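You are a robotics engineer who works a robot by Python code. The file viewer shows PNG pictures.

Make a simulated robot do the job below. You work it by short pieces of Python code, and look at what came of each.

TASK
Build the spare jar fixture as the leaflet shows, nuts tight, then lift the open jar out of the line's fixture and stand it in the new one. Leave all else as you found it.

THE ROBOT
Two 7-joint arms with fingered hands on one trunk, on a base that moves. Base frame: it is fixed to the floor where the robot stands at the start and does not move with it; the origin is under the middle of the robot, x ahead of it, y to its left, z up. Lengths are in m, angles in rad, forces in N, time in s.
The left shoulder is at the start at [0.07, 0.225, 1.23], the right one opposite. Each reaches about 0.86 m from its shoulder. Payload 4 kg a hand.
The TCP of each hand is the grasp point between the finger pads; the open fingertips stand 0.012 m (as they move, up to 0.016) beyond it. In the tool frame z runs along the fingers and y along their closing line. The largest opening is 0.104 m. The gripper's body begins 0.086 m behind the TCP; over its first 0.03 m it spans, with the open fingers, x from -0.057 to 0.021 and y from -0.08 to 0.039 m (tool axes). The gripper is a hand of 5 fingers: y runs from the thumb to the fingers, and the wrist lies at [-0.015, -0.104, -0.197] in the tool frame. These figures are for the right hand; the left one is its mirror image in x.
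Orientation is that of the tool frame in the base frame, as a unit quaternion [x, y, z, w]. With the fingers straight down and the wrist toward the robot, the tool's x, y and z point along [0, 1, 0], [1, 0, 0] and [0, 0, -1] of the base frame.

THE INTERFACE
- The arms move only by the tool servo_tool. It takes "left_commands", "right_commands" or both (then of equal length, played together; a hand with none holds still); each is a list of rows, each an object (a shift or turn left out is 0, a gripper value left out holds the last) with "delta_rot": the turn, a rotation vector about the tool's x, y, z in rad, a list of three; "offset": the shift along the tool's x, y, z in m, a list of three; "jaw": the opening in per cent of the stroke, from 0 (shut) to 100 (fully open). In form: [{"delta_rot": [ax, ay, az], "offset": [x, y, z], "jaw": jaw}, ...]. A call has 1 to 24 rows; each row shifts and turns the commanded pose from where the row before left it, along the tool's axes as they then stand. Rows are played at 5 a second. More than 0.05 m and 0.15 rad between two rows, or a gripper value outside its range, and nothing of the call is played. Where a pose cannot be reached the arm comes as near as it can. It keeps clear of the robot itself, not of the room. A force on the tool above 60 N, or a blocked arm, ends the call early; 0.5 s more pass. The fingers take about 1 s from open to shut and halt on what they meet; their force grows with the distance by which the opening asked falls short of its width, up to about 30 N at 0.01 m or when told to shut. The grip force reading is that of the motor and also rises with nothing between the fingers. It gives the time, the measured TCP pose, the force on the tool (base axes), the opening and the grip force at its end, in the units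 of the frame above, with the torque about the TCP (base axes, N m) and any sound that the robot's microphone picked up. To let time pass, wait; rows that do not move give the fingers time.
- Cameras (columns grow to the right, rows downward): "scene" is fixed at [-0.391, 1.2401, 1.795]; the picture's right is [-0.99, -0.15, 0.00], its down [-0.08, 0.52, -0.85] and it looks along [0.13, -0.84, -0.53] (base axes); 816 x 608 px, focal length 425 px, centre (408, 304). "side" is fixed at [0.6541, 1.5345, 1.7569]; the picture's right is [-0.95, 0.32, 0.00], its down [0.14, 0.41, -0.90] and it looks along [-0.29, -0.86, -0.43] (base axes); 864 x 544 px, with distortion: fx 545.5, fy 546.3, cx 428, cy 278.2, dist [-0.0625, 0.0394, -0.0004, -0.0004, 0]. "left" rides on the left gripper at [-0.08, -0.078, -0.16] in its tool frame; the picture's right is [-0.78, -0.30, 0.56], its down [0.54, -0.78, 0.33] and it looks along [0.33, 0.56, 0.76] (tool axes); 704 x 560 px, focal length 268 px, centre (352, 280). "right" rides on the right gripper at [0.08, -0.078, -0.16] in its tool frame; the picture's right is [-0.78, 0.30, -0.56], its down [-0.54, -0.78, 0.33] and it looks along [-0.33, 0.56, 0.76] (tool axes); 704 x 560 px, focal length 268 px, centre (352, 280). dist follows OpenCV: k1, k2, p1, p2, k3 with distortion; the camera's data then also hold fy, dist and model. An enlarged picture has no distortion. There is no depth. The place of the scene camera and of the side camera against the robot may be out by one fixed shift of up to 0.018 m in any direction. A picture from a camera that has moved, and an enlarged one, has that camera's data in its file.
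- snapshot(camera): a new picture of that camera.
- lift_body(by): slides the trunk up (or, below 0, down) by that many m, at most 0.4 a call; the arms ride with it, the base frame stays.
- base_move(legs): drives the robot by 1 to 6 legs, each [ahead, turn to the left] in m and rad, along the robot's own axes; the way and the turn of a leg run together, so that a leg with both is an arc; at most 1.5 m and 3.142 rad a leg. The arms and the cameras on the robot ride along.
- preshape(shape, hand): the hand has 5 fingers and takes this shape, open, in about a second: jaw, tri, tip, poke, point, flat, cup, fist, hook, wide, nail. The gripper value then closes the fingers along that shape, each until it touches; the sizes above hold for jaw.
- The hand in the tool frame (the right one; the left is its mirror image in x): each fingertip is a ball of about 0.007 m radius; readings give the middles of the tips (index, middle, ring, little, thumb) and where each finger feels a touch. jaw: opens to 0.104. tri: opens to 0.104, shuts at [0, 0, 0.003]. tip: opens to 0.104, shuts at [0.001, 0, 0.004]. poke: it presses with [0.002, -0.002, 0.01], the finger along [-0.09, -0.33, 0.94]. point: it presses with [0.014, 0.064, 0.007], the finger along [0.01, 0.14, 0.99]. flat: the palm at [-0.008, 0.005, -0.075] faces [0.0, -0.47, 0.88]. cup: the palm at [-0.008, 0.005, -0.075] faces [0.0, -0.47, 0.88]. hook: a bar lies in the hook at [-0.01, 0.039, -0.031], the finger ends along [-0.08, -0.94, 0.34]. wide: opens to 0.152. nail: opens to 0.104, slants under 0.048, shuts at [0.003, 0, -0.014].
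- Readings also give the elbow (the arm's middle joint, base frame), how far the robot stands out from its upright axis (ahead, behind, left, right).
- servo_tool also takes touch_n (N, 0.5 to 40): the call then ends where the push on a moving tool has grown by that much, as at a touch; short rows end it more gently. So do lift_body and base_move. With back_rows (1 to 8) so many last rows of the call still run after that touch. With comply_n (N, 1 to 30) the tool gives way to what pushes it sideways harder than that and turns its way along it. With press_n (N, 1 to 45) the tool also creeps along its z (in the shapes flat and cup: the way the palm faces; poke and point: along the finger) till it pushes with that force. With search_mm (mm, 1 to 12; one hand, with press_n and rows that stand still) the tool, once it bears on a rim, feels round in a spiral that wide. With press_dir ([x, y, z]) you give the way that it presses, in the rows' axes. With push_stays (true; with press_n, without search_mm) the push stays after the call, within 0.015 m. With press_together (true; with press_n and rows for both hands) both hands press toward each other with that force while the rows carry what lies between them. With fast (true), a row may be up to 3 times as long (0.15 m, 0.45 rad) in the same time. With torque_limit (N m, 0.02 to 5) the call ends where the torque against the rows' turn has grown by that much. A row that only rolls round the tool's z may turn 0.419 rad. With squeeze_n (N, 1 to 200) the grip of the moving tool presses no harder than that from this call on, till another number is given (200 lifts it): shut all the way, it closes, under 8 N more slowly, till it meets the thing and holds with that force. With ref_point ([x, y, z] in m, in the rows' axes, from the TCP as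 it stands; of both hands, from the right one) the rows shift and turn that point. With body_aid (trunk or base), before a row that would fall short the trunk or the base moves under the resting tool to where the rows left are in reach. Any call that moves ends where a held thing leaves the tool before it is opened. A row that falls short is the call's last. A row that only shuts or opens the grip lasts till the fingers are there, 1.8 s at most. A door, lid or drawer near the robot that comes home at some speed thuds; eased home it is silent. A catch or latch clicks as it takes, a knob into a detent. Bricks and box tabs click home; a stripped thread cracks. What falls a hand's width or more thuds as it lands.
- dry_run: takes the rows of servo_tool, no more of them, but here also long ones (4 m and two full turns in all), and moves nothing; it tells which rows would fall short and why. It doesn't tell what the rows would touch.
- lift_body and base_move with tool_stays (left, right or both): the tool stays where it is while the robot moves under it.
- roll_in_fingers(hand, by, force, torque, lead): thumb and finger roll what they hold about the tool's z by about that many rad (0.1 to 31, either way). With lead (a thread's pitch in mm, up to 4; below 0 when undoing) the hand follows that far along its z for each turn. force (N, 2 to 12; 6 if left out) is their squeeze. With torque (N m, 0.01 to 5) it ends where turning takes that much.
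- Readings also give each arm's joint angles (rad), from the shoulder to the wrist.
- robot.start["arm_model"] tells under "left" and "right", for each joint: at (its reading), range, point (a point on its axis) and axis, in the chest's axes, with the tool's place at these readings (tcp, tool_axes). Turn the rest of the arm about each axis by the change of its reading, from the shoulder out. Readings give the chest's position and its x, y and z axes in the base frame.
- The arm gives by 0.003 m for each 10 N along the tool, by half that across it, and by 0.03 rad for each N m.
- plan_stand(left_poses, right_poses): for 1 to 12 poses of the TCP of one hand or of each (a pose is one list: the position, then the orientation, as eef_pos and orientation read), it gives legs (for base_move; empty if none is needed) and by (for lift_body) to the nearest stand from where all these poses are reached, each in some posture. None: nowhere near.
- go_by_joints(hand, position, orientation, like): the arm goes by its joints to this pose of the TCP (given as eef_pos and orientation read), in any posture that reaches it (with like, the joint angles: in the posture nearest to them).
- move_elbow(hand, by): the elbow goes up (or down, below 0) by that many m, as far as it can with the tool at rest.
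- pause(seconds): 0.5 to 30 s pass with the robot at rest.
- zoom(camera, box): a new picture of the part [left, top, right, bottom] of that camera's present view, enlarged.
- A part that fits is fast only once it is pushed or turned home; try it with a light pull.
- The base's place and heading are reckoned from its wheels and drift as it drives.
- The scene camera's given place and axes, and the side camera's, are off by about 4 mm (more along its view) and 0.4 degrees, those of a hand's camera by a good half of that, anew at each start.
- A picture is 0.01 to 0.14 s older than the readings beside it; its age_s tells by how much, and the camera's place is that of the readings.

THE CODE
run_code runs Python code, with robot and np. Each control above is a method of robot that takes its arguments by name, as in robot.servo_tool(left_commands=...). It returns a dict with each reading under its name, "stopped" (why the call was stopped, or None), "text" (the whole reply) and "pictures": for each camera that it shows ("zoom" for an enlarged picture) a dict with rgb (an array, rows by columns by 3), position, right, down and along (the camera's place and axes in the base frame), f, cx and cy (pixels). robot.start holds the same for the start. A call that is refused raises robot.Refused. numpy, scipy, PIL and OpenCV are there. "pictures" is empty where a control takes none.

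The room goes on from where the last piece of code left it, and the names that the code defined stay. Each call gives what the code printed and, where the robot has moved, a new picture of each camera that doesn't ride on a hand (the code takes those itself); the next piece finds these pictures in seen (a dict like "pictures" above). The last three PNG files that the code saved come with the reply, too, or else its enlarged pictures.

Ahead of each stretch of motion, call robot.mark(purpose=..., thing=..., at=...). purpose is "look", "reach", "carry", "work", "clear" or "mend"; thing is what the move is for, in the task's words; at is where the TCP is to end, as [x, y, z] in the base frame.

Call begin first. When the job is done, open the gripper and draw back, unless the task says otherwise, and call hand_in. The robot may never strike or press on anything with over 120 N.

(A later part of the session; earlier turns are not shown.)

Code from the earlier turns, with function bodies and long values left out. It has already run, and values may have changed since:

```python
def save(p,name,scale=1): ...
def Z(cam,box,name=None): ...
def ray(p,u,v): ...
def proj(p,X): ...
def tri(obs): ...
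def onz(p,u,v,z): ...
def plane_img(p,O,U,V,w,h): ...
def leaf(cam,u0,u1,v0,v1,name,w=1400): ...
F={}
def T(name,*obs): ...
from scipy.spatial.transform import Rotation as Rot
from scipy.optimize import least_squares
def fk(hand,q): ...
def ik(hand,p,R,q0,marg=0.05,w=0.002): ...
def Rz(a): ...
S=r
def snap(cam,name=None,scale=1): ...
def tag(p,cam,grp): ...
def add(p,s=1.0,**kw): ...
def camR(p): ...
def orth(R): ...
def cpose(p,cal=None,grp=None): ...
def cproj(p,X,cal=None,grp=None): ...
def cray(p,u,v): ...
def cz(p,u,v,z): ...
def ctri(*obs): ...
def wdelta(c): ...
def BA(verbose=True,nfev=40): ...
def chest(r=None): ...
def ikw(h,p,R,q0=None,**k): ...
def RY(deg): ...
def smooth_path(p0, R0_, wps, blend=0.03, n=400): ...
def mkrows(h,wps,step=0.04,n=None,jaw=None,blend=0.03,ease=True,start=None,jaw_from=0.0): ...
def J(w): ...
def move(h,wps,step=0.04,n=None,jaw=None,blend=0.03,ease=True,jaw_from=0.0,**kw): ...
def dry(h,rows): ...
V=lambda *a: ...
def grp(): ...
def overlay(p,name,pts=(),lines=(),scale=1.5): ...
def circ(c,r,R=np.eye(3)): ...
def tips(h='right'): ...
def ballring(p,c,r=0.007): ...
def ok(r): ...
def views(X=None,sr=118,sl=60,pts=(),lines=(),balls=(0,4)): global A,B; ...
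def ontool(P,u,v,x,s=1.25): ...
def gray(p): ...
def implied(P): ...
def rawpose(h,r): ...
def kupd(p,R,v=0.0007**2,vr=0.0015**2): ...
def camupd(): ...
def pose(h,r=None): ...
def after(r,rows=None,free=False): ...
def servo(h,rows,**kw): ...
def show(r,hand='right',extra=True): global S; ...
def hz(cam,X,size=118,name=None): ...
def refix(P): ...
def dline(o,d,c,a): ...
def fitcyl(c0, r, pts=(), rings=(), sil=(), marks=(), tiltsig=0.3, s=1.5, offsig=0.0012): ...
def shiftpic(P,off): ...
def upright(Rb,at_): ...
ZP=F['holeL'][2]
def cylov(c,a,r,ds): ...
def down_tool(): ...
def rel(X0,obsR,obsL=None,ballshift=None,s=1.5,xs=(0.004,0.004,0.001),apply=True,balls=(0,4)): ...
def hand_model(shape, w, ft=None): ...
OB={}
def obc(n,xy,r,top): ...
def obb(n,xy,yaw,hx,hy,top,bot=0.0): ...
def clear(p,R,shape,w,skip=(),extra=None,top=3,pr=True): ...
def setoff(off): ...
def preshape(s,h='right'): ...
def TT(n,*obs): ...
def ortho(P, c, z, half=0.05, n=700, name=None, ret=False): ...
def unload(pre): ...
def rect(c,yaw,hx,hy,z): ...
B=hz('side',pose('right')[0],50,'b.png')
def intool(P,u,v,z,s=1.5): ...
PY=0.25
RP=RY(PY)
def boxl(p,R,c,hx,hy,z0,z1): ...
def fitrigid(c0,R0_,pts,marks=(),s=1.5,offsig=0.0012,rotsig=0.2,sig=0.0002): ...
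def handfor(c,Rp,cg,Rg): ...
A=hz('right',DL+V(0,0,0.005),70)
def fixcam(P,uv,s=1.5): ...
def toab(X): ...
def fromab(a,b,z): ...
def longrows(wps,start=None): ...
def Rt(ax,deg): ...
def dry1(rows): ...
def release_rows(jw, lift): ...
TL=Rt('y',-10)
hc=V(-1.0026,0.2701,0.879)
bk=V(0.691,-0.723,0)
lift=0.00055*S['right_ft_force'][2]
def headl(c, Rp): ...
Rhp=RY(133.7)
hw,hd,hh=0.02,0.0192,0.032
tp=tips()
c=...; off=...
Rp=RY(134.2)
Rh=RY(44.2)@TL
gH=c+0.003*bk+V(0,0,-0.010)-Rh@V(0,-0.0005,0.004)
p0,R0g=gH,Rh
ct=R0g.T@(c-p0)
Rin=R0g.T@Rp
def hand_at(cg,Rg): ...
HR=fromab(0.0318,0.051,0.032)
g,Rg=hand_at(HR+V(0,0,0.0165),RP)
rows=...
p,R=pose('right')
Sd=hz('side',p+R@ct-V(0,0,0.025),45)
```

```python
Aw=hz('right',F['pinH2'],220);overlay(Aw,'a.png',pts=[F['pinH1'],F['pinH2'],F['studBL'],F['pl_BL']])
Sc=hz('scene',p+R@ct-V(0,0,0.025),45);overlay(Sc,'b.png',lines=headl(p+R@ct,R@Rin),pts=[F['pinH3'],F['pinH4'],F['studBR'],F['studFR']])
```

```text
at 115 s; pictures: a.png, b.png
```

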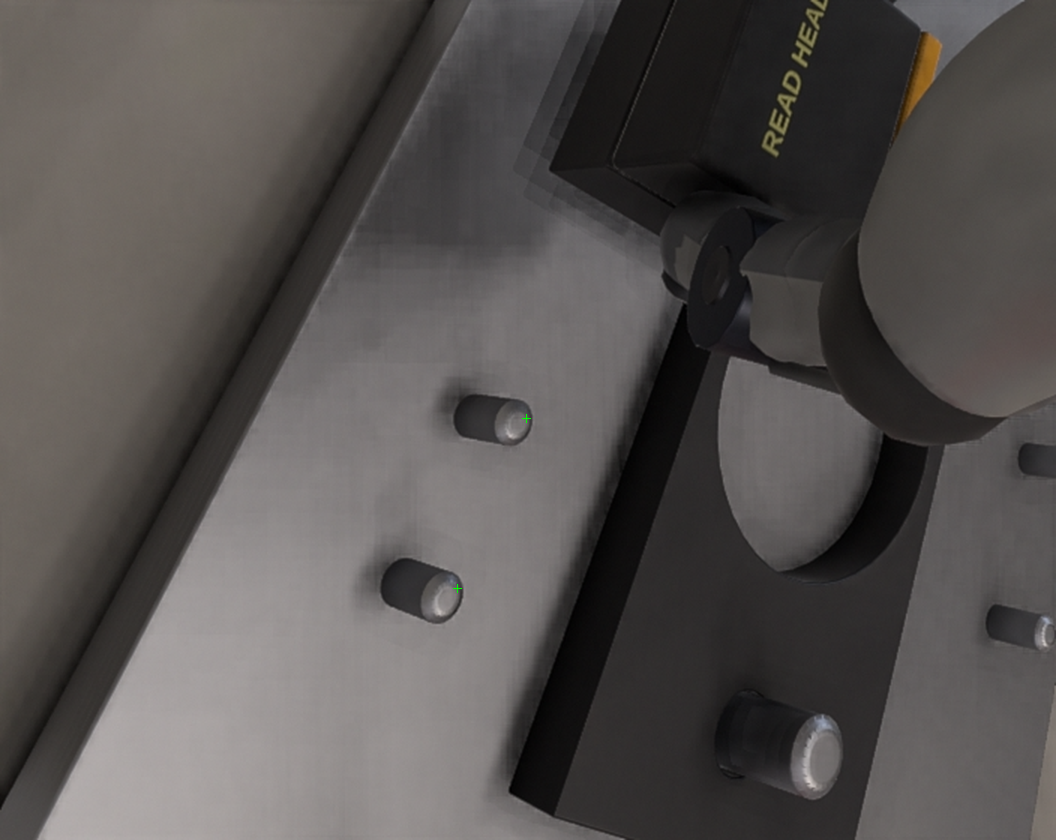

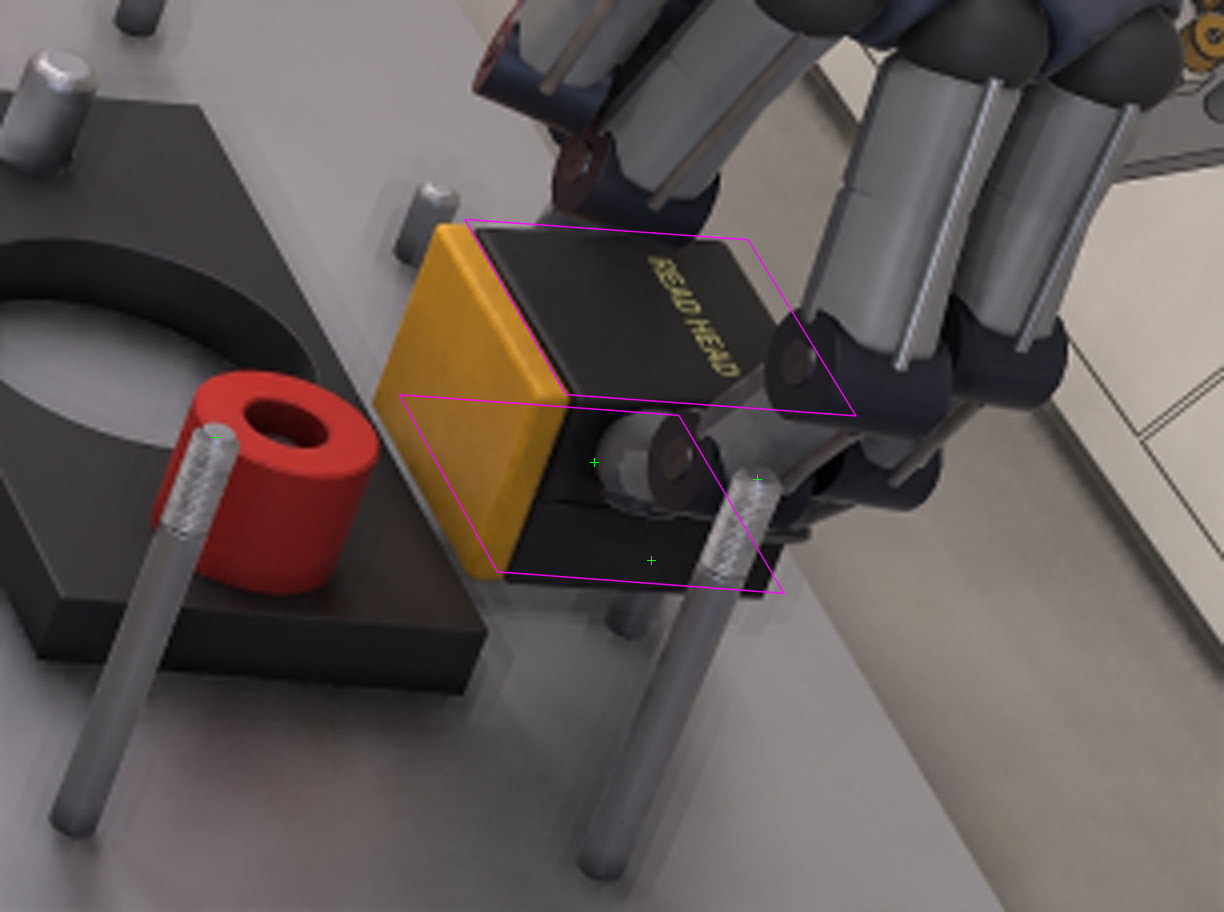

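```python
fixcam(Sc,[('studBR',757,479),('studFR',215,436),('pinH2',438,192)])
fixcam(Sd,[('studBR',851,319),('studFR',533,375),('pinH1',255,304),('pinH2',350,347)])
fixcam(B,[('studBL',505,529),('pinH2',530,668),('pinH1',537,752)])
def HP(d,w=0.0198,h=0.032): return dict(tbl=(w,0,0),tbr=(-w,0,0),bbl=(w,0,h),bbr=(-w,0,h),tfl=(w,-d,0),tfr=(-w,-d,0),bfl=(w,-d,h),bfr=(-w,-d,h))
for d in (0.034,0.035,0.036):
    Hq=HP(d)
    c,Rp,off=fitrigid(p+R@ct+V(-0.019,0,0),RP,[(A,597,188,Hq['tbr']),(A,301,518,Hq['bbl']),(A,423,232,Hq['bbr']),(A,783,340,Hq['tfr']),
      (B,442,593,Hq['bbl']),(B,680,476,Hq['bfl']),(B,574,279,Hq['tfl']),(B,562,173,Hq['tfr']),
      (Sd,566,513,Hq['bfr']),(Sd,723,477,Hq['bbr']),(Sd,583,227,Hq['tbl']),(Sc,503,580,Hq['bfr']),(Sc,765,599,Hq['bbr']),(Sc,724,241,Hq['tbl']),(Sc,474,228,Hq['tfl'])],
      marks=[(Aw,517,424,F['pinH2']),(Aw,446,597,F['pinH1']),(Aw,1048,633,F['pinC1'])],sig=0.0003)
    print(d,'back-bottom centre ab',toab(c+Rp@V(0,0,0.032))*1000,'z',((c+Rp@V(0,0,0.032))[2]-ZP)*1000)
```

```text
[[0.3, -0.1], [0.2, -0.8], [-34.3, -59.5]]
[[-1.0, 1.3], [-1.4, -0.1], [-1.8, 0.0], [0.5, -0.4]]
[[1.8, -0.5], [0.4, -2.5], [1.3, -2.1]]
c [-1.0743  0.0054  0.9016] rot deg (world, from start guess) [-0.61  1.65  0.2 ] off [-0.0005  0.0015  0.0013] res mm [0.44 0.86 0.57 1.4  0.94 0.85 1.03 0.38 2.7  2.6  2.64 2.02 2.9  2.3  2.4  0.85 0.73 1.02]
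0.034 back-bottom centre ab [32.8301 70.3428] z 12.910410734534139
c [-1.075   0.0052  0.9015] rot deg (world, from start guess) [-0.47  1.3   0.5 ] off [-0.0009  0.0014  0.0015] res mm [0.85 0.75 0.34 0.98 0.9  0.6  0.78 0.19 2.54 2.61 2.7  2.17 2.76 2.12 2.67 1.   0.95 0.92]
0.035 back-bottom centre ab [32.7078 70.8289] z 12.80299993429923
c [-1.0757  0.005   0.9014] rot deg (world, from start guess) [-0.33  0.95  0.79] off [-0.0013  0.0013  0.0016] res mm [1.31 0.67 0.3  0.57 1.05 0.89 0.71 0.22 2.39 2.66 2.77 2.35 2.69 2.   2.96 1.17 1.18 0.83]
0.036 back-bottom centre ab [32.5777 71.3165] z 12.691053417058452
at 115 s; pictures: none, as the robot has not moved
```

```python
fixcam(Sc,[('studBR',757,479),('studFR',215,436),('pinH1',438,192)])
for d in (0.034,0.035,0.036):
    Hq=HP(d)
    c,Rp,off=fitrigid(p+R@ct+V(-0.019,0,0),RP,[(A,597,188,Hq['tbr']),(A,301,518,Hq['bbl']),(A,423,232,Hq['bbr']),(A,783,340,Hq['tfr']),
      (B,442,593,Hq['bbl']),(B,680,476,Hq['bfl']),(B,574,279,Hq['tfl']),(B,562,173,Hq['tfr']),
      (Sd,566,513,Hq['bfr']),(Sd,723,477,Hq['bbr']),(Sd,583,227,Hq['tbl']),(Sc,503,580,Hq['bfr']),(Sc,765,599,Hq['bbr']),(Sc,724,241,Hq['tbl']),(Sc,474,228,Hq['tfl'])],
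      marks=[(Aw,517,424,F['pinH2']),(Aw,446,597,F['pinH1']),(Aw,1048,633,F['pinC1'])],sig=0.0003)
    print(d,'back-bottom centre ab',toab(c+Rp@V(0,0,0.032))*1000,'z',((c+Rp@V(0,0,0.032))[2]-ZP)*1000)
```

```text
[[11.6, 20.0], [11.5, 19.3], [12.0, 20.2]]
c [-1.0737  0.0034  0.9027] rot deg (world, from start guess) [-0.55  1.61  0.05] off [ 0.0014  0.0013 -0.0003] res mm [0.22 0.25 0.62 0.45 1.02 0.77 0.77 0.07 0.35 1.33 1.27 0.9  0.72 0.21 0.01 0.15 0.17 0.48]
0.034 back-bottom centre ab [30.8386 69.7556] z 13.993639006545155
c [-1.0744  0.0032  0.9026] rot deg (world, from start guess) [-0.41  1.25  0.33] off [ 0.001   0.0012 -0.0002] res mm [0.43 0.11 0.31 0.04 0.95 0.69 0.54 0.31 0.37 1.05 1.11 0.6  0.87 0.64 0.38 0.09 0.3  0.38]
0.035 back-bottom centre ab [30.7221 70.2402] z 13.885256617348297
c [-1.0751  0.003   0.9025] rot deg (world, from start guess) [-0.26  0.9   0.62] off [ 0.0006  0.001  -0.    ] res mm [0.88 0.2  0.03 0.4  1.07 1.06 0.57 0.55 0.5  0.82 0.98 0.37 1.19 1.06 0.76 0.32 0.53 0.29]
0.036 back-bottom centre ab [30.5979 70.7264] z 13.772321383200502
at 115 s; pictures: none, as the robot has not moved
```

```python
Hq=HP(0.035)
c,Rp,off=V(-1.0744,0.0032,0.9026),Rot.from_rotvec(np.radians([-0.41,1.25,0.33])).as_matrix()@RP,V(0.001,0.0012,-0.0002)
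setoff(off)
pg,Rg=handfor(c,Rp,fromab(0.0318,0.0702,0.032),RP)
robot.mark(purpose='work',thing='first read head',at=pg.tolist())
ok(move('right',[(pg+V(0,0,0.0137),Rg)],n=2,ease=False))
r=move('right',[(pg-V(0,0,0.004),Rg)],step=0.004,ease=False,touch_n=8)
p,R=pose('right');print('over seat',p[2]-pg[2],r['right_ft_force'])
def headat(a): return boxl(fromab(a,0.0702-0.0175,0.032),RP,V(0,0,0),0.02,0.0175,0,0.032)
views(fromab(0.0318,0.05,0.015),sr=170,sl=90,lines=headat(0.0318),balls=[])
```

```text
t 116.4 right pos [-1.0603  0.0061  0.898 ] F [1.0, 0.7, -1.4] M [0.0, 0.01, -0.02] w 0.0338 gf 15.6
  | right_touch: [[0.0083, 0.0195, 0.004], [-0.009, 0.0191, 0.0039], -, -, [-0.0007, -0.0212, 0.0032]]
  err mm [-0.  -0.5  0.1] deg [ 0.14 -0.11 -0.06]
t 117.7 right pos [-1.0624  0.0053  0.884 ] F [-2.4, -0.4, 5.5] M [-0.02, 0.0, -0.02] w 0.0338 gf 15.5
  | right_touch: [[0.0073, 0.0194, 0.0041], [-0.0091, 0.0194, 0.0034], -, -, [0.0, -0.0212, 0.0025]]
  err mm [-2.1 -1.3  3.9] deg [ 0.06  0.02 -0.02]
over seat -0.000142095883155946 [-2.4, -0.4, 5.5]
at 118 s; pictures: scene, side, a.png, b.png
```

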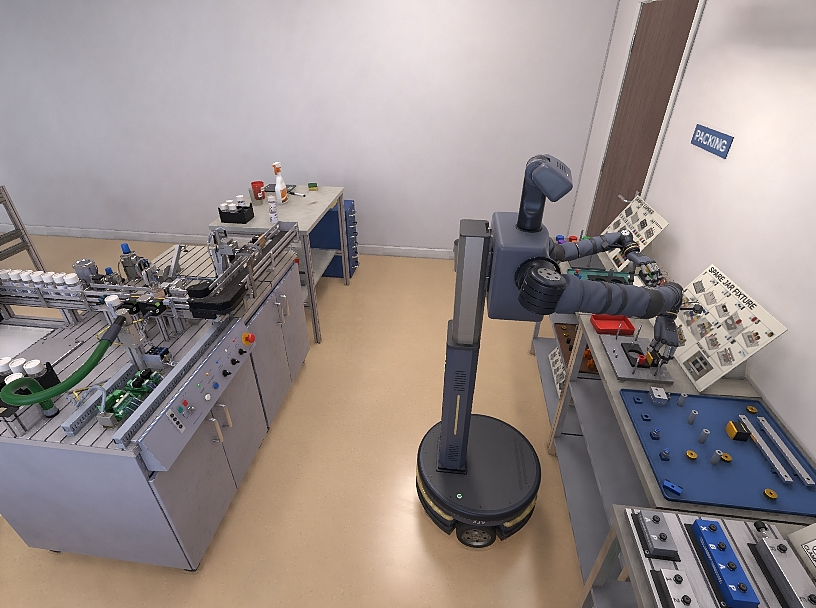

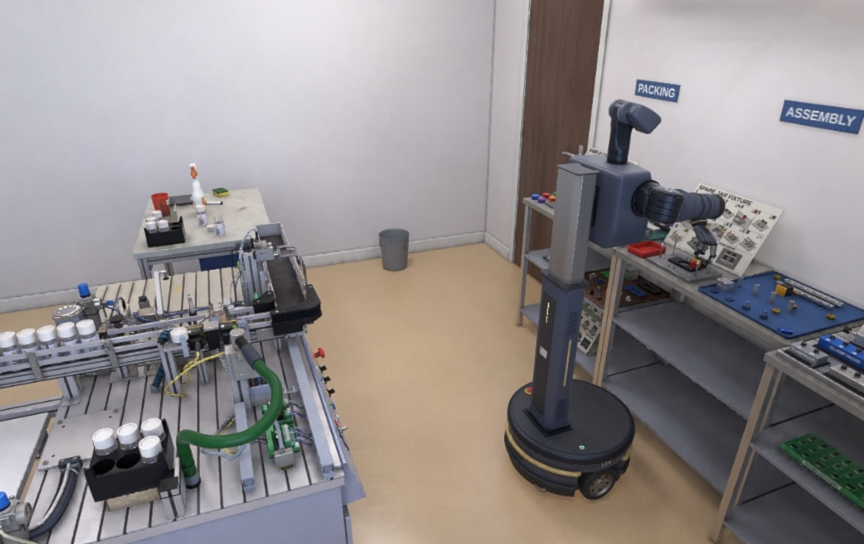

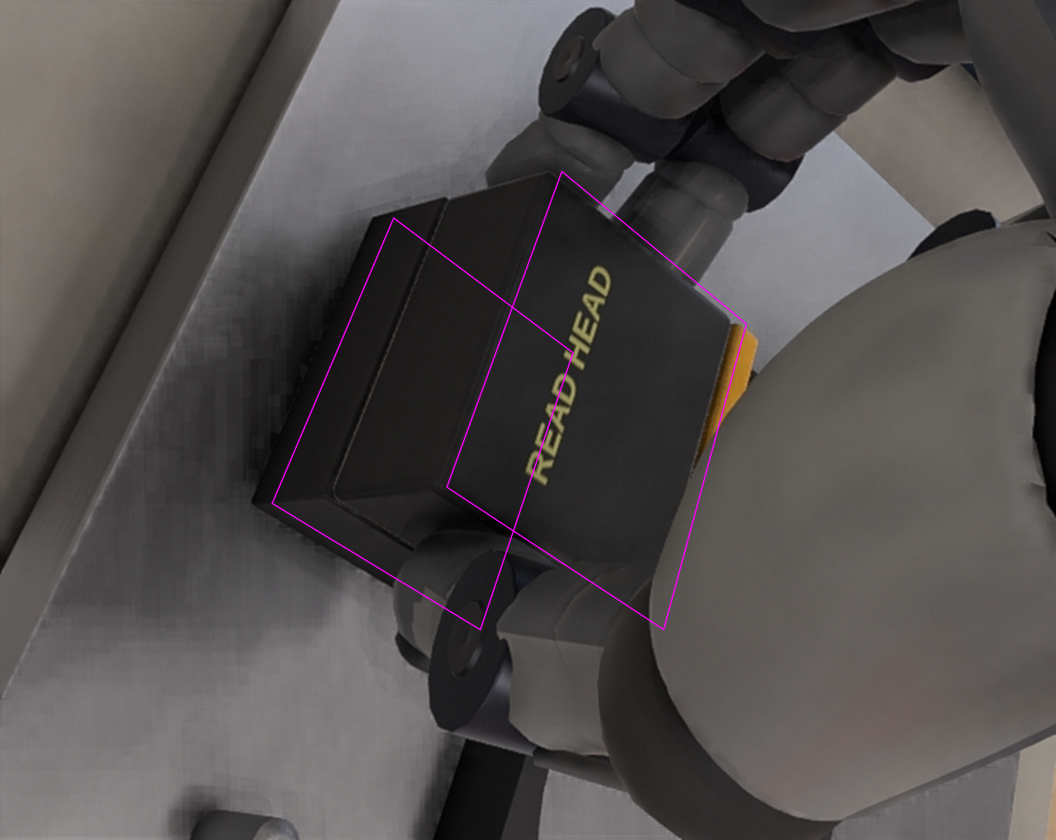

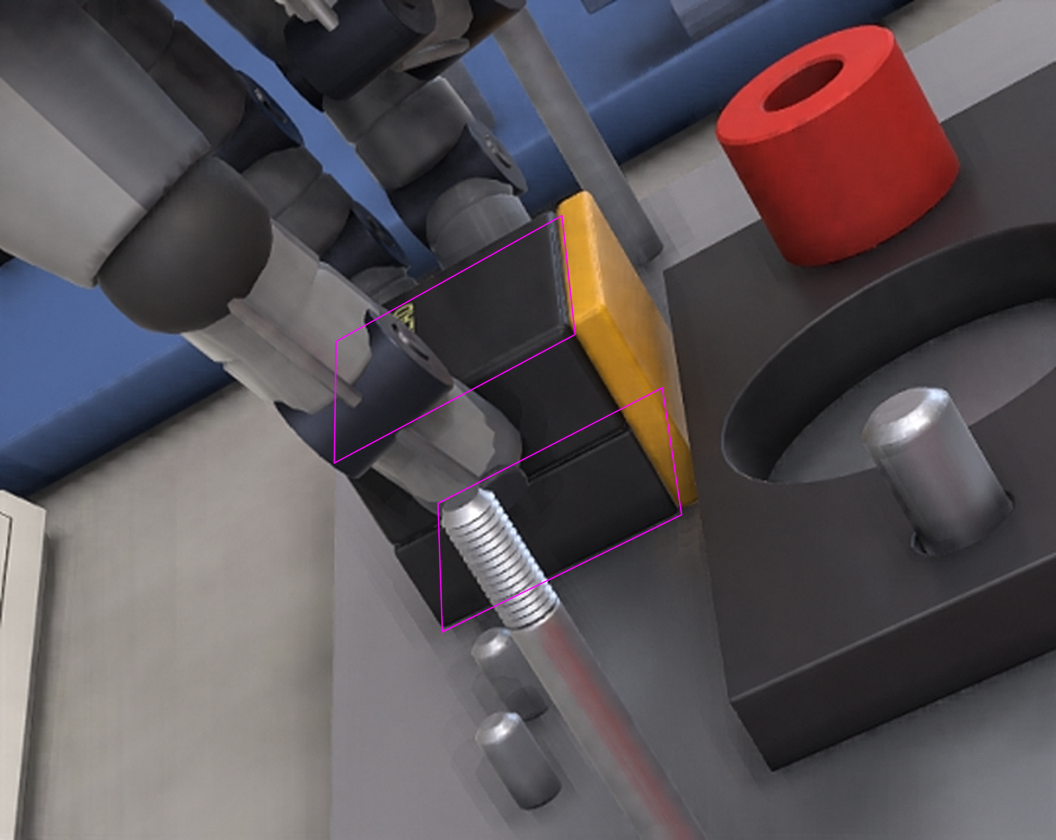

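```python
pre=(pg.copy(),Rg.copy());z0=pose('right')[0][2]
r=servo('right',[{}]*5,press_n=18,press_dir=down_tool(),squeeze_n=20);print(r['right_ft_force'],z0-pose('right')[0][2])
B=hz('left',fromab(0.0318,0.05,0.015),90);overlay(B,'b.png',lines=headat(0.0318))
```

```text
t 118.8 right pos [-1.0624  0.0053  0.8825] F [-1.48, 0.46, 13.61] M [0.03, -0.03, -0.02] w 0.0344 gf 19.7
  | right_touch: [[0.0076, 0.0192, 0.0039], [-0.0092, 0.0191, 0.0033], -, -, [-0.0008, -0.0212, 0.0015]]
[-0.1, 3.0, 17.6] 0.0015721040487649551
at 119 s; pictures: scene, side, b.png
```

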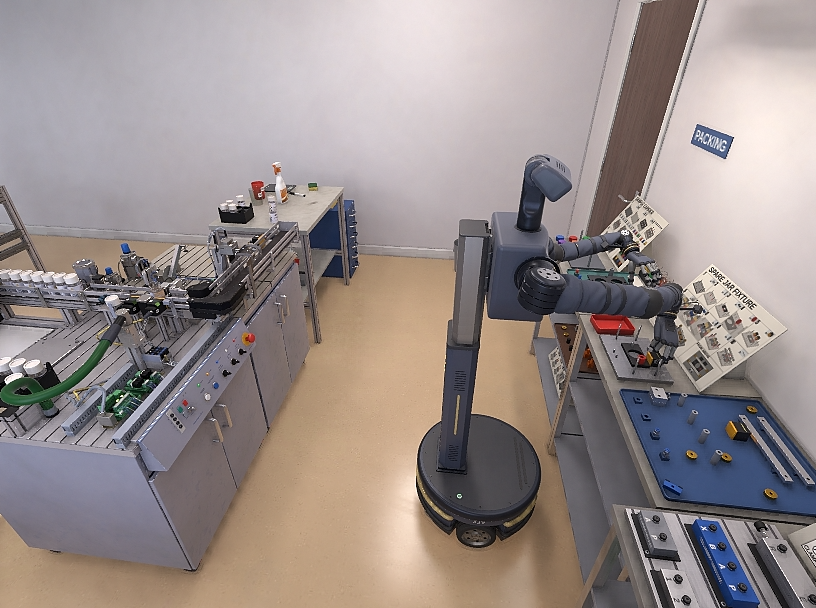

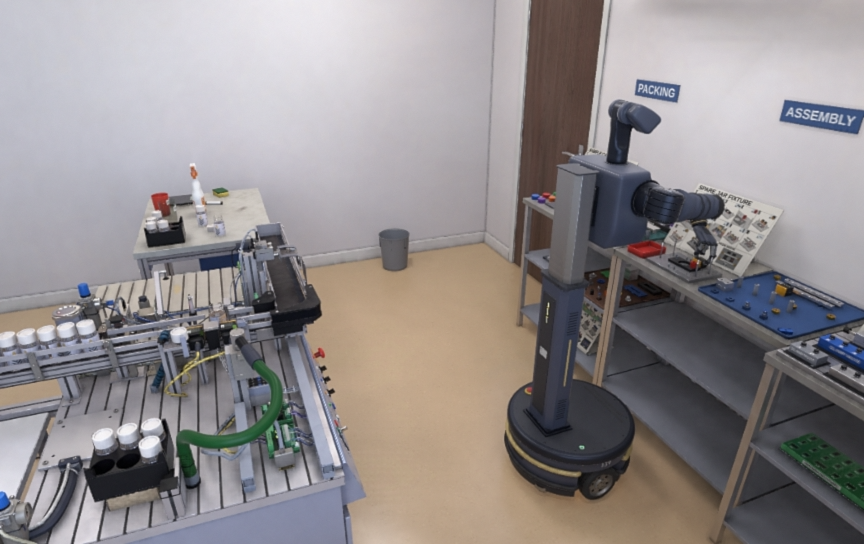

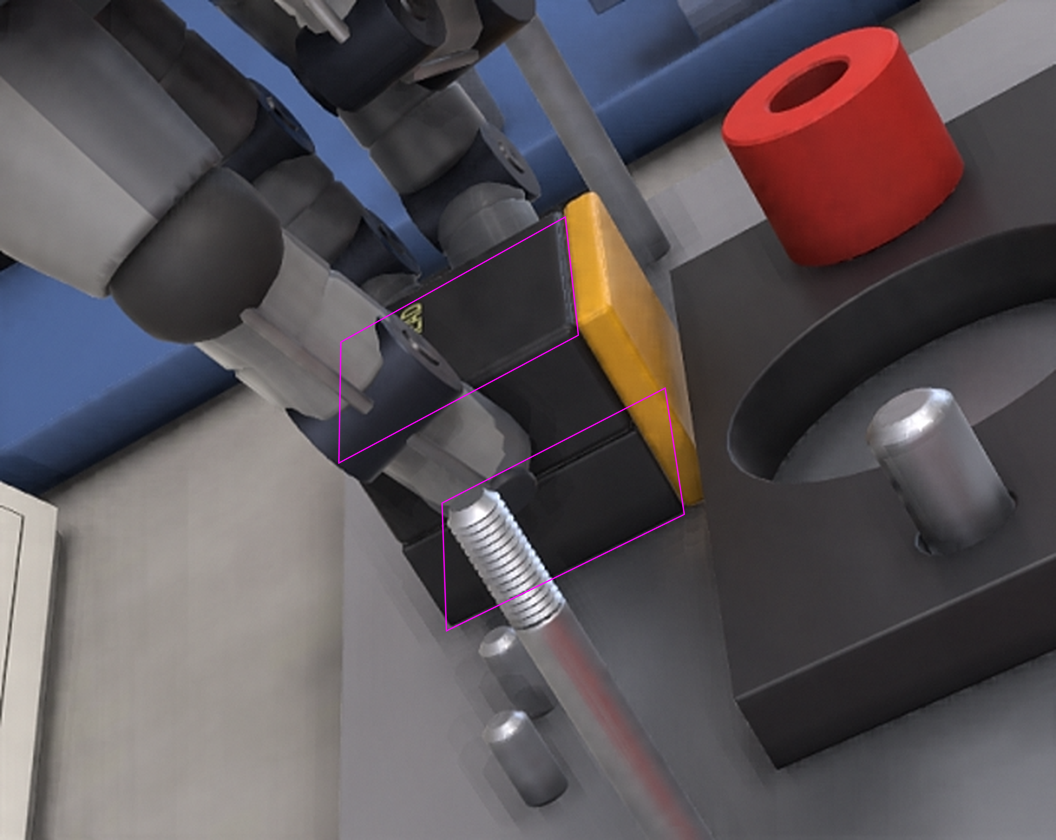

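```python
unload(pre);p,R=pose('right');lift=0.00055*S['right_ft_force'][2]
del OB['head1'];obb('headR',fromab(0.0318,0.0505,0),np.radians(PY),0.0197,0.02,ZP+0.032)
obb('rail1',(-1.228,0.339),0,0.009,0.112,0.8633);obb('rail2',(-1.2785,0.340),0,0.009,0.112,0.8633)
hc=V(-1.185,0.2937,0.879);R2h=RY(-1.5)
gH=hc+V(0,0,-0.007)-R2h@V(0,-0.0008,0.004)
clear(gH,R2h,'tri',0.031,skip=('head2',))
robot.mark(purpose='clear',thing='first read head',at=[p[0],p[1],0.95])
ok(servo('right',release_rows(0.048,lift)))
robot.mark(purpose='reach',thing='second read head',at=gH.tolist())
p,R=pose('right')
rows=mkrows('right',[(V(p[0],p[1],0.955),R),(V(-1.09,0.17,0.96),RY(-45)),(gH+V(0,0,0.065),R2h),(gH+V(0,0,0.028),R2h)],step=0.042,blend=0.03)
dry1(rows)
ok(servo('right',rows));print(pose('right')[0]-gH,S['right_joint angles'])
views(hc,sr=190,sl=70,lines=boxl(hc+V(-0.002,0,0),R2h,V(0,0,0),0.02,0.0175,0,0.032),balls=[0,1,4],pts=[F['r1a'],F['sp2'],F['sp3']])
```

```text
[(np.float64(0.9), 'rail1', [0.008, 0.031, 0.004]), (np.float64(41.5), 'rail2', [0.008, 0.038, -0.008]), (np.float64(60.2), 'sp2', [0.0, -0.04, -0.018])]
t 120.7 right pos [-1.06    0.0042  0.885 ] F [0.0, 0.4, 0.7] M [0.02, -0.01, -0.01] w 0.0482 gf 0.1
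    every row is in reach
t 124.5 right pos [-1.188   0.2939  0.9006] F [0.1, -0.2, -0.2] M [-0.02, 0.0, -0.03] w 0.0482 gf 0.0
[-0.0022  0.0002  0.0246] [1.607, 0.794, -2.058, 1.381, -2.032, 0.648, -2.161]
at 125 s; pictures: scene, side, a.png, b.png
```

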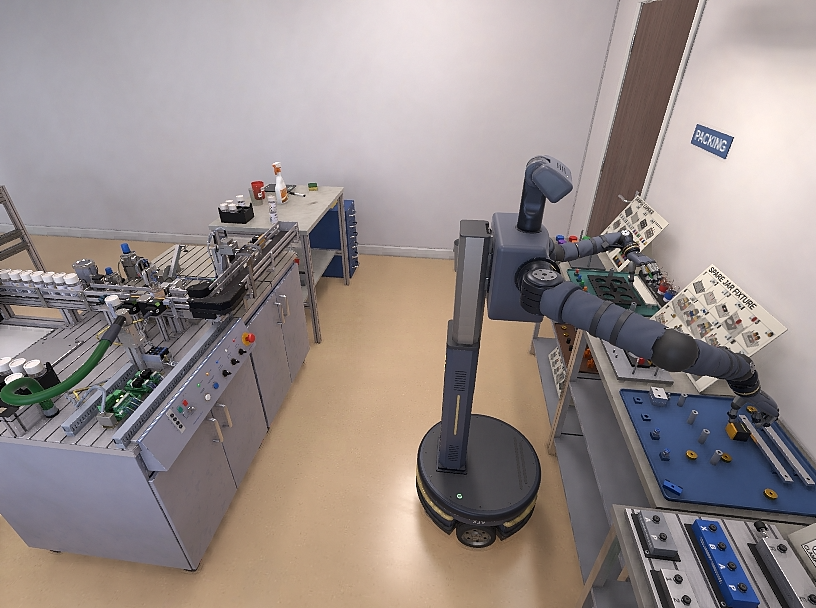

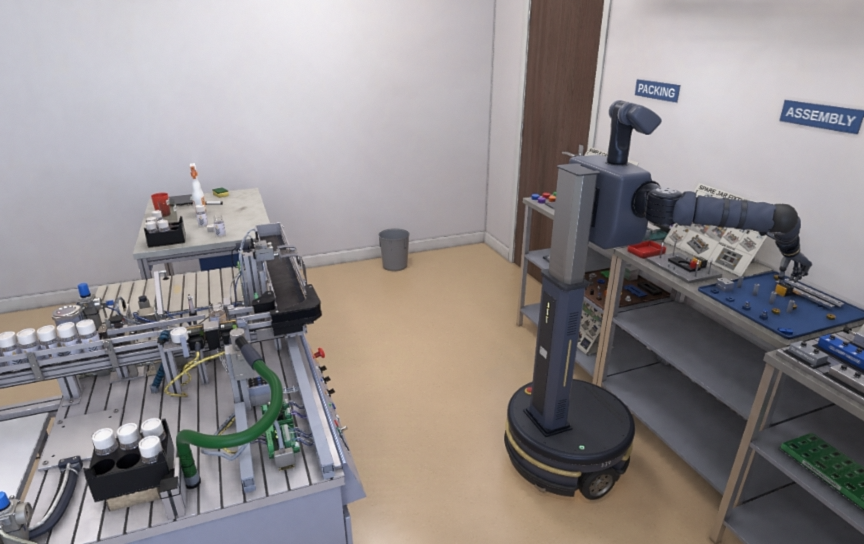

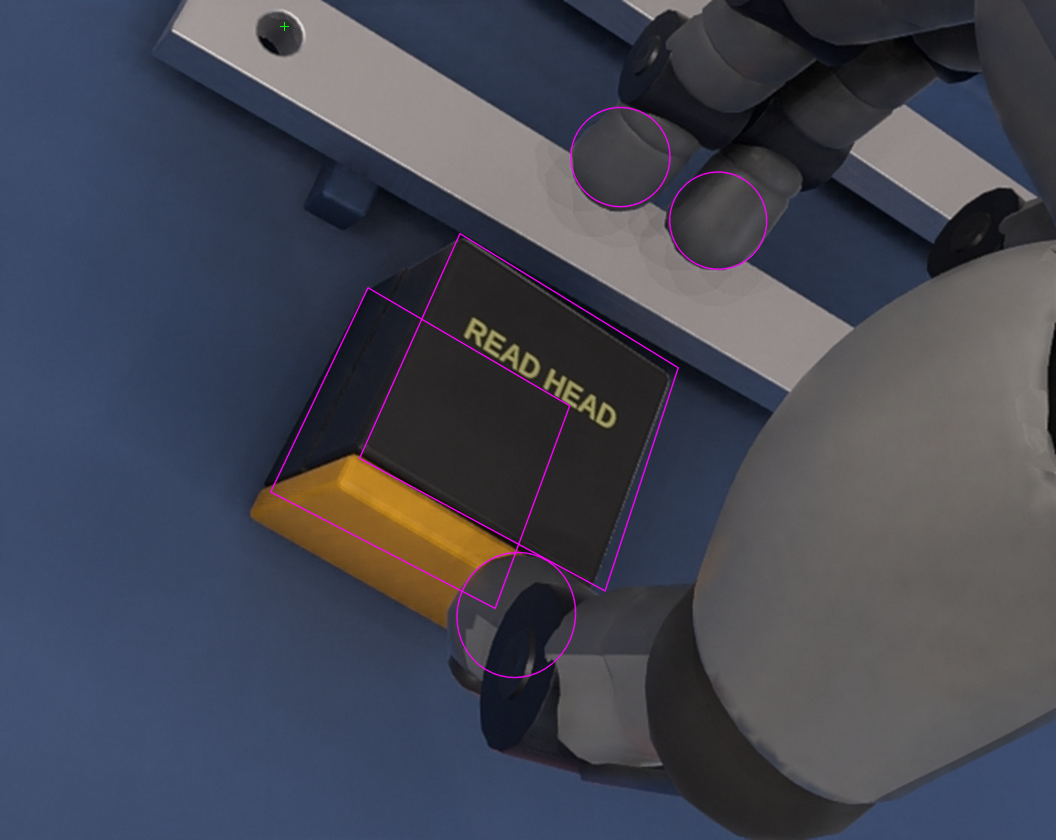

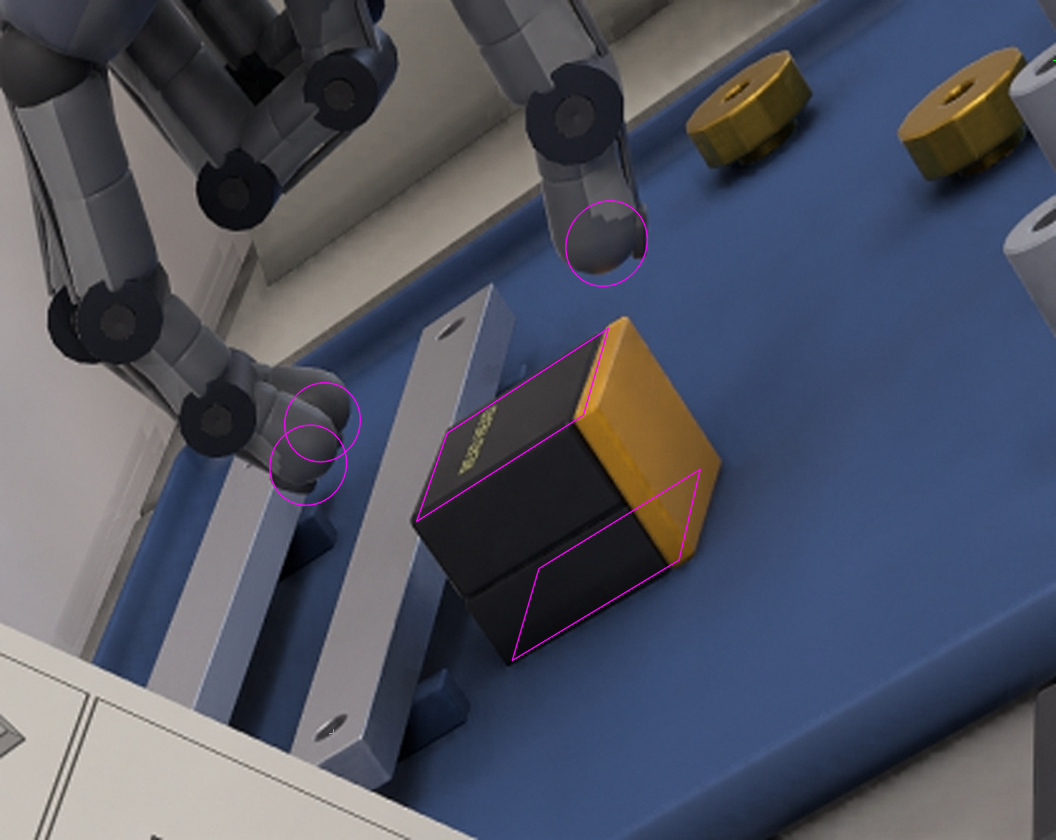

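```python
def fitrigid(c0,R0_,pts,marks=(),s=1.5,offsig=0.0015,rotsig=0.2,sig=0.0003,ball=None,balls=(0,1,4)):
    tp=tips()[list(balls)].mean(0)
    if ball is not None: bo,bd=cray(B,*(cproj(B,tp)+np.array(ball)/s))
    def rr_(P,u,v,x):
        o,dd=cray(P,u/s,v/s);return (o+x[6:9] if P['cam']=='right' else o),dd
    def f(x):
        R=Rot.from_rotvec(x[3:6]).as_matrix()@R0_;res=[]
        for P,u,v,X in pts:
            o,dd=rr_(P,u,v,x);res+=list(np.cross(x[:3]+R@np.array(X)-o,dd))
        for P,u,v,X in marks:
            o,dd=rr_(P,u,v,x);res+=list(np.cross(X-o,dd))
        if ball is not None: res+=list(np.cross(tp+x[6:9]-bo,bd)*0.6)
        return np.r_[np.array(res)/sig,(x[:3]-c0)/0.02,x[3:6]/rotsig,x[6:9]/offsig]
    o=least_squares(f,np.r_[c0,0,0,0,0,0,0],x_scale=[1e-3]*3+[0.03]*3+[1e-3]*3)
    R=Rot.from_rotvec(o.x[3:6]).as_matrix()@R0_
    print('c',o.x[:3],'rot deg',np.degrees(o.x[3:6]).round(2),'off',o.x[6:9],'res mm',(np.linalg.norm(o.fun[:-9].reshape(-1,3),axis=1)*sig*1000).round(2))
    return o.x[:3],R,o.x[6:9]
Hq=HP(0.0343)
c,Rp,off=fitrigid(hc+V(-0.0195,0,0),R2h,[(A,459,236,Hq['tbl']),(A,673,372,Hq['tbr']),(A,357,454,Hq['tfl']),(A,596,585,Hq['tfr']),(A,268,487,Hq['bfl']),(B,411,521,Hq['tbl']),(B,509,664,Hq['bbl']),(B,669,569,Hq['bfl']),(B,575,420,Hq['tfl']),(B,607,327,Hq['tfr'])],ball=(-8,-11),rotsig=np.array([0.005,0.005,0.1]))
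setoff(off)
gH=c+Rp@V(0,-0.0195,0.0065)-Rp@V(0,-0.0008,0.004)
ok(move('right',[(gH,Rp)],step=0.012))
p0,R0g=gH,Rp
ok(servo('right',[{'jaw':0}],squeeze_n=16));print(S['right_fingertips'])
ct=R0g.T@(c-p0);Rin=np.eye(3)
g,Rg=hand_at(fromab(-0.032,0.0702,0.032+0.0165),RP)
clear(g-V(0,0,0.0165),Rg,'tri',0.031)
p,R=pose('right')
robot.mark(purpose='carry',thing='second read head',at=(g-V(0,0,0.0165)).tolist())
rows=mkrows('right',[(V(p[0],p[1],0.94),R),(V(-1.10,0.17,0.975),RP),(V(g[0],g[1]+0.01,0.975),Rg),(g,Rg)],step=0.042,blend=0.03);print(len(rows));dry1(rows)
ok(servo('right',rows));print(pose('right')[0]-g)
p,R=pose('right')
def headw(c,Rp): return boxl(c,Rp,V(0,-0.01715,0),0.0198,0.01715,0,0.032)
views(p-V(0,0,0.025),sr=200,sl=100,lines=headw(p+R@ct,R@Rin),pts=[F['studBL'],F['pinH2'],F['pinH1']],balls=[])
Sd=hz('side',p-V(0,0,0.025),45);overlay(Sd,'c.png',lines=headw(p+R@ct,R@Rin),pts=[F['studBL'],F['pinH2'],F['pinH1']])
```

```text
c [-1.2046  0.2937  0.8793] rot deg [ 0.09  0.11 -1.35] off [-0.     -0.001   0.0023] res mm [0.06 0.24 0.36 0.37 0.36 0.36 0.53 0.69 0.09 0.8  0.31]
t 125.9 right pos [-1.1858  0.2934  0.8762] F [-0.2, -0.1, -0.3] M [-0.04, 0.0, 0.02] w 0.0482 gf 0.1
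  err mm [ 0.2  0.6 -0.5] deg [ 0.08 -0.05 -0.05]
t 127.4 right pos [-1.1857  0.2939  0.876 ] F [0.1, -0.2, -0.02] M [-0.01, 0.02, 0.01] w 0.0341 gf 16.0
  | right_touch: [[0.0088, 0.0201, 0.0039], [-0.0085, 0.0202, 0.0042], -, -, [0.0002, -0.0197, 0.0035]]
[[0.0099, 0.0258, 0.0041], [-0.0091, 0.0239, 0.0037], [-0.0255, -0.0072, -0.0611], [-0.0362, -0.0075, -0.0667], [-0.0004, -0.0249, 0.0022]]
[(np.float64(7.0), 'nest', [0.0, -0.031, 0.003]), (np.float64(9.4), 'dowL', [0.0, -0.035, -0.005]), (np.float64(17.1), 'pinH2', [-0.008, 0.031, 0.004])]
15
    every row is in reach
t 130.8 right pos [-1.054  -0.0593  0.9003] F [0.3, 0.6, 1.0] M [-0.03, 0.0, -0.03] w 0.034 gf 15.7
  | right_touch: [[0.0093, 0.0199, 0.0043], [-0.0098, 0.0196, 0.0041], -, -, [-0.0004, -0.0198, 0.0032]]
[ 0.0022  0.0004 -0.0025]
at 131 s; pictures: scene, side, a.png, b.png, c.png
```

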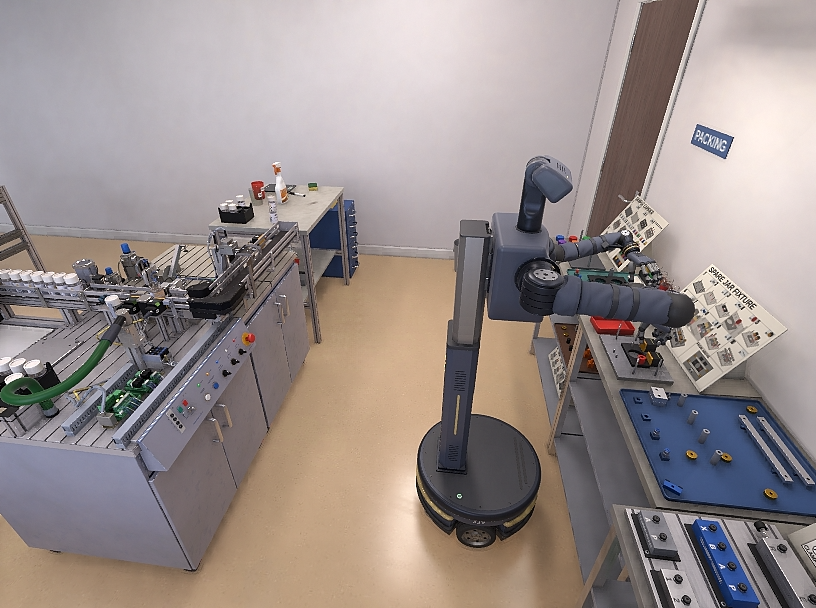

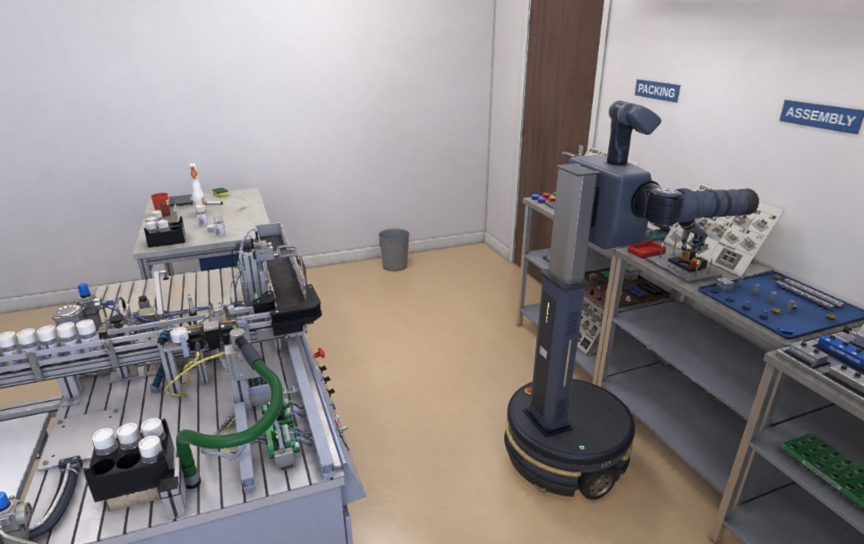

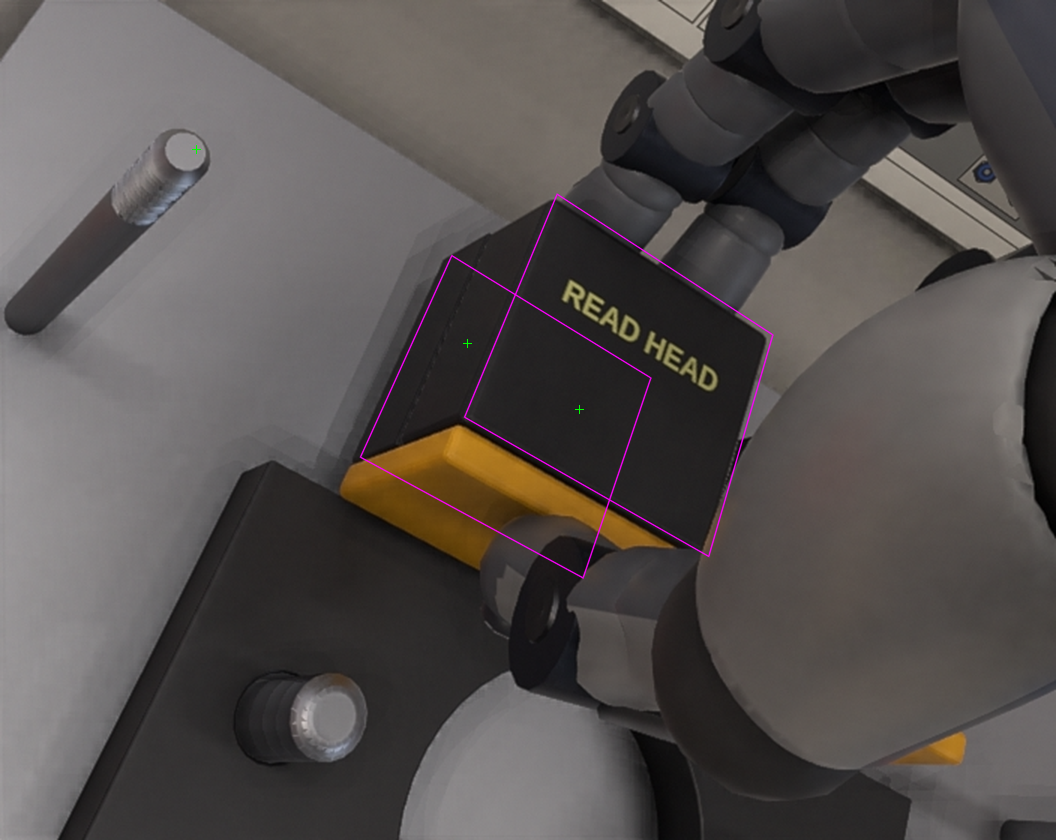

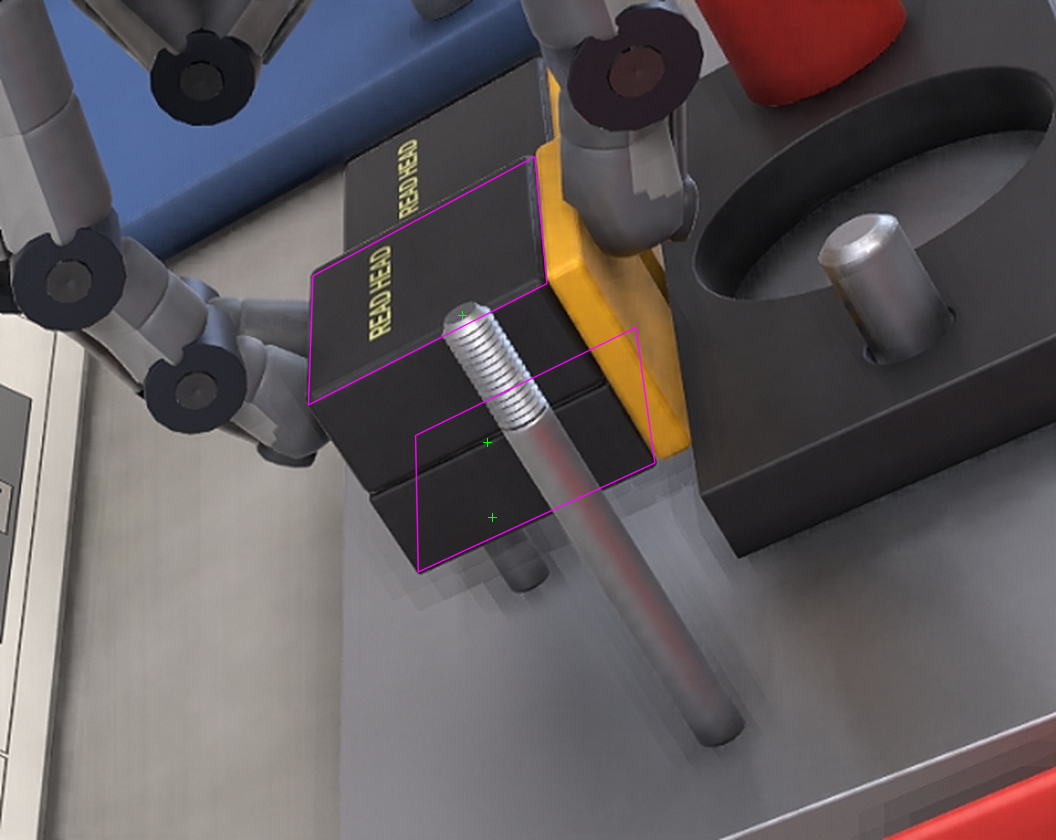

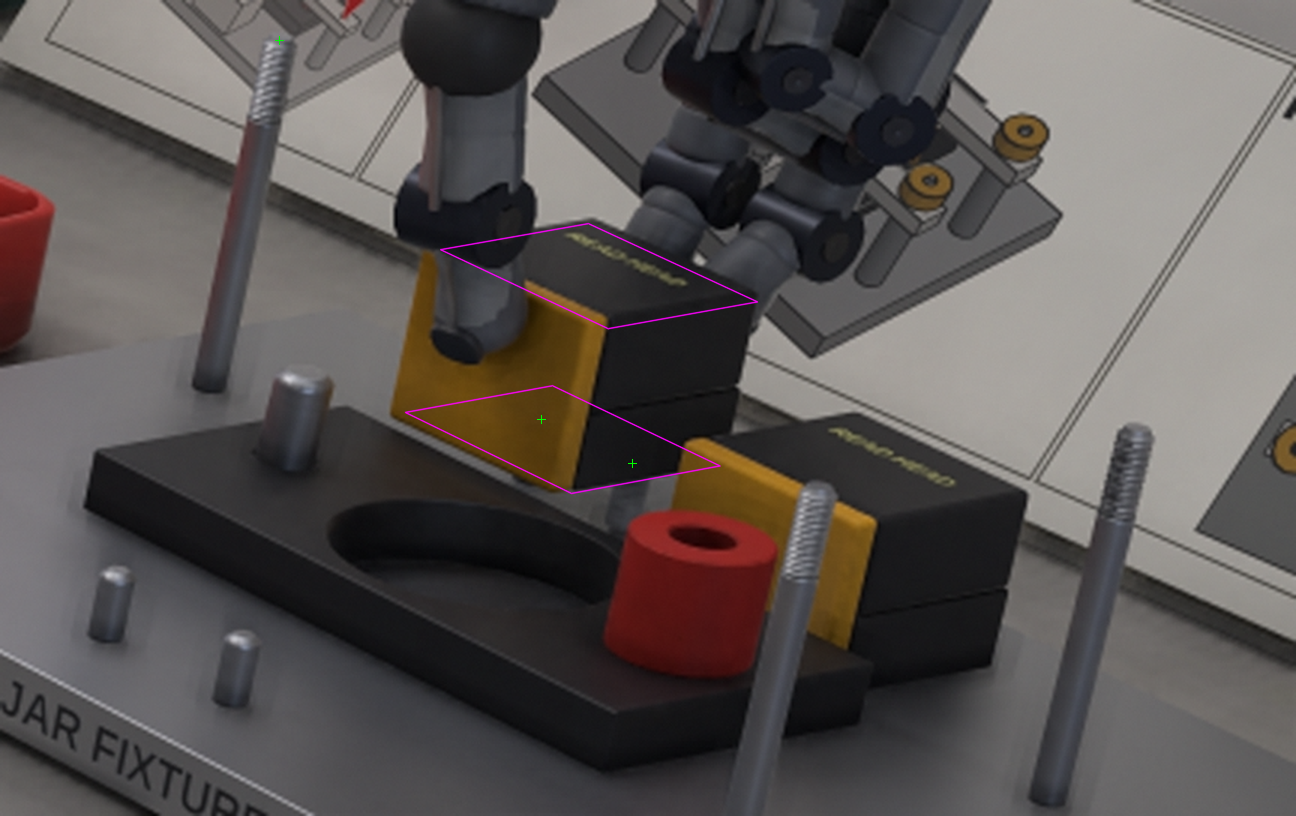

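```python
c,Rp,off=fitrigid(p+R@ct,RP,[(A,555,198,Hq['tbl']),(A,768,338,Hq['tbr']),(A,459,425,Hq['tfl']),(A,357,462,Hq['bfl']),(A,447,259,Hq['bbl']),
 (B,308,403,Hq['tbl']),(B,312,271,Hq['tbr']),(B,418,573,Hq['bbl']),(B,655,463,Hq['bfl']),(B,547,283,Hq['tfl']),(B,533,155,Hq['tfr']),(Sd,592,219,Hq['tbl']),(Sd,574,489,Hq['bfr']),(Sd,608,321,Hq['tfr'])],marks=[(A,186,151,F['studBL']),(A,334,716,F['holeL']+V(0,0,0.0293))])
print('back-bottom centre ab',toab(c+Rp@V(0,0,0.032))*1000,'z',((c+Rp@V(0,0,0.032))[2]-ZP)*1000)
```

```text
c [-1.0726 -0.0596  0.9033] rot deg [ 0.53  0.2  -0.01] off [-0.0008  0.0002  0.0003] res mm [0.38 0.37 0.44 0.06 0.3  0.12 0.27 0.53 0.36 0.17 0.25 0.87 0.35 0.66 0.57 0.59]
back-bottom centre ab [-31.4979  68.0983] z 14.542202737993005
at 131 s; pictures: none, as the robot has not moved
```

```python
setoff(off)
pg,Rg=handfor(c,Rp,fromab(-0.032,0.0701,0.032),RP)
robot.mark(purpose='work',thing='second read head',at=pg.tolist())
ok(move('right',[(pg+V(0,0,0.0138),Rg)],n=2,ease=False))
r=move('right',[(pg-V(0,0,0.008),Rg)],step=0.004,ease=False,touch_n=12)
p,R=pose('right');print('over seat',p[2]-pg[2],r['right_ft_force'])
views(fromab(-0.032,0.05,0.015),sr=170,sl=100,lines=headw(fromab(-0.032,0.0701,0.032),RP),balls=[])
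```

```text
t 131.4 right pos [-1.0567 -0.0593  0.9   ] F [0.3, 0.7, -1.0] M [0.02, 0.01, 0.0] w 0.034 gf 16.2
  | right_touch: [[0.0093, 0.0205, 0.0043], [-0.0097, 0.0198, 0.0048], -, -, [-0.0011, -0.0205, 0.0032]]
  err mm [0.1 0.1 0.1] deg [0.09 0.07 0.11]
t 132.9 right pos [-1.0573 -0.0595  0.887 ] F [1.0, 0.6, 10.2] M [0.0, 0.0, 0.02] w 0.0343 gf 15.6
  | right_touch: [[0.0096, 0.0202, 0.0031], [-0.0089, 0.019, 0.0027], -, -, [0.0, -0.0196, 0.0024]]
  err mm [-0.4 -0.2  8.9] deg [-0.04  0.46  0.06]
over seat 0.0009311455894168708 [1.0, 0.6, 10.2]
at 133 s; pictures: scene, side, a.png, b.png
```

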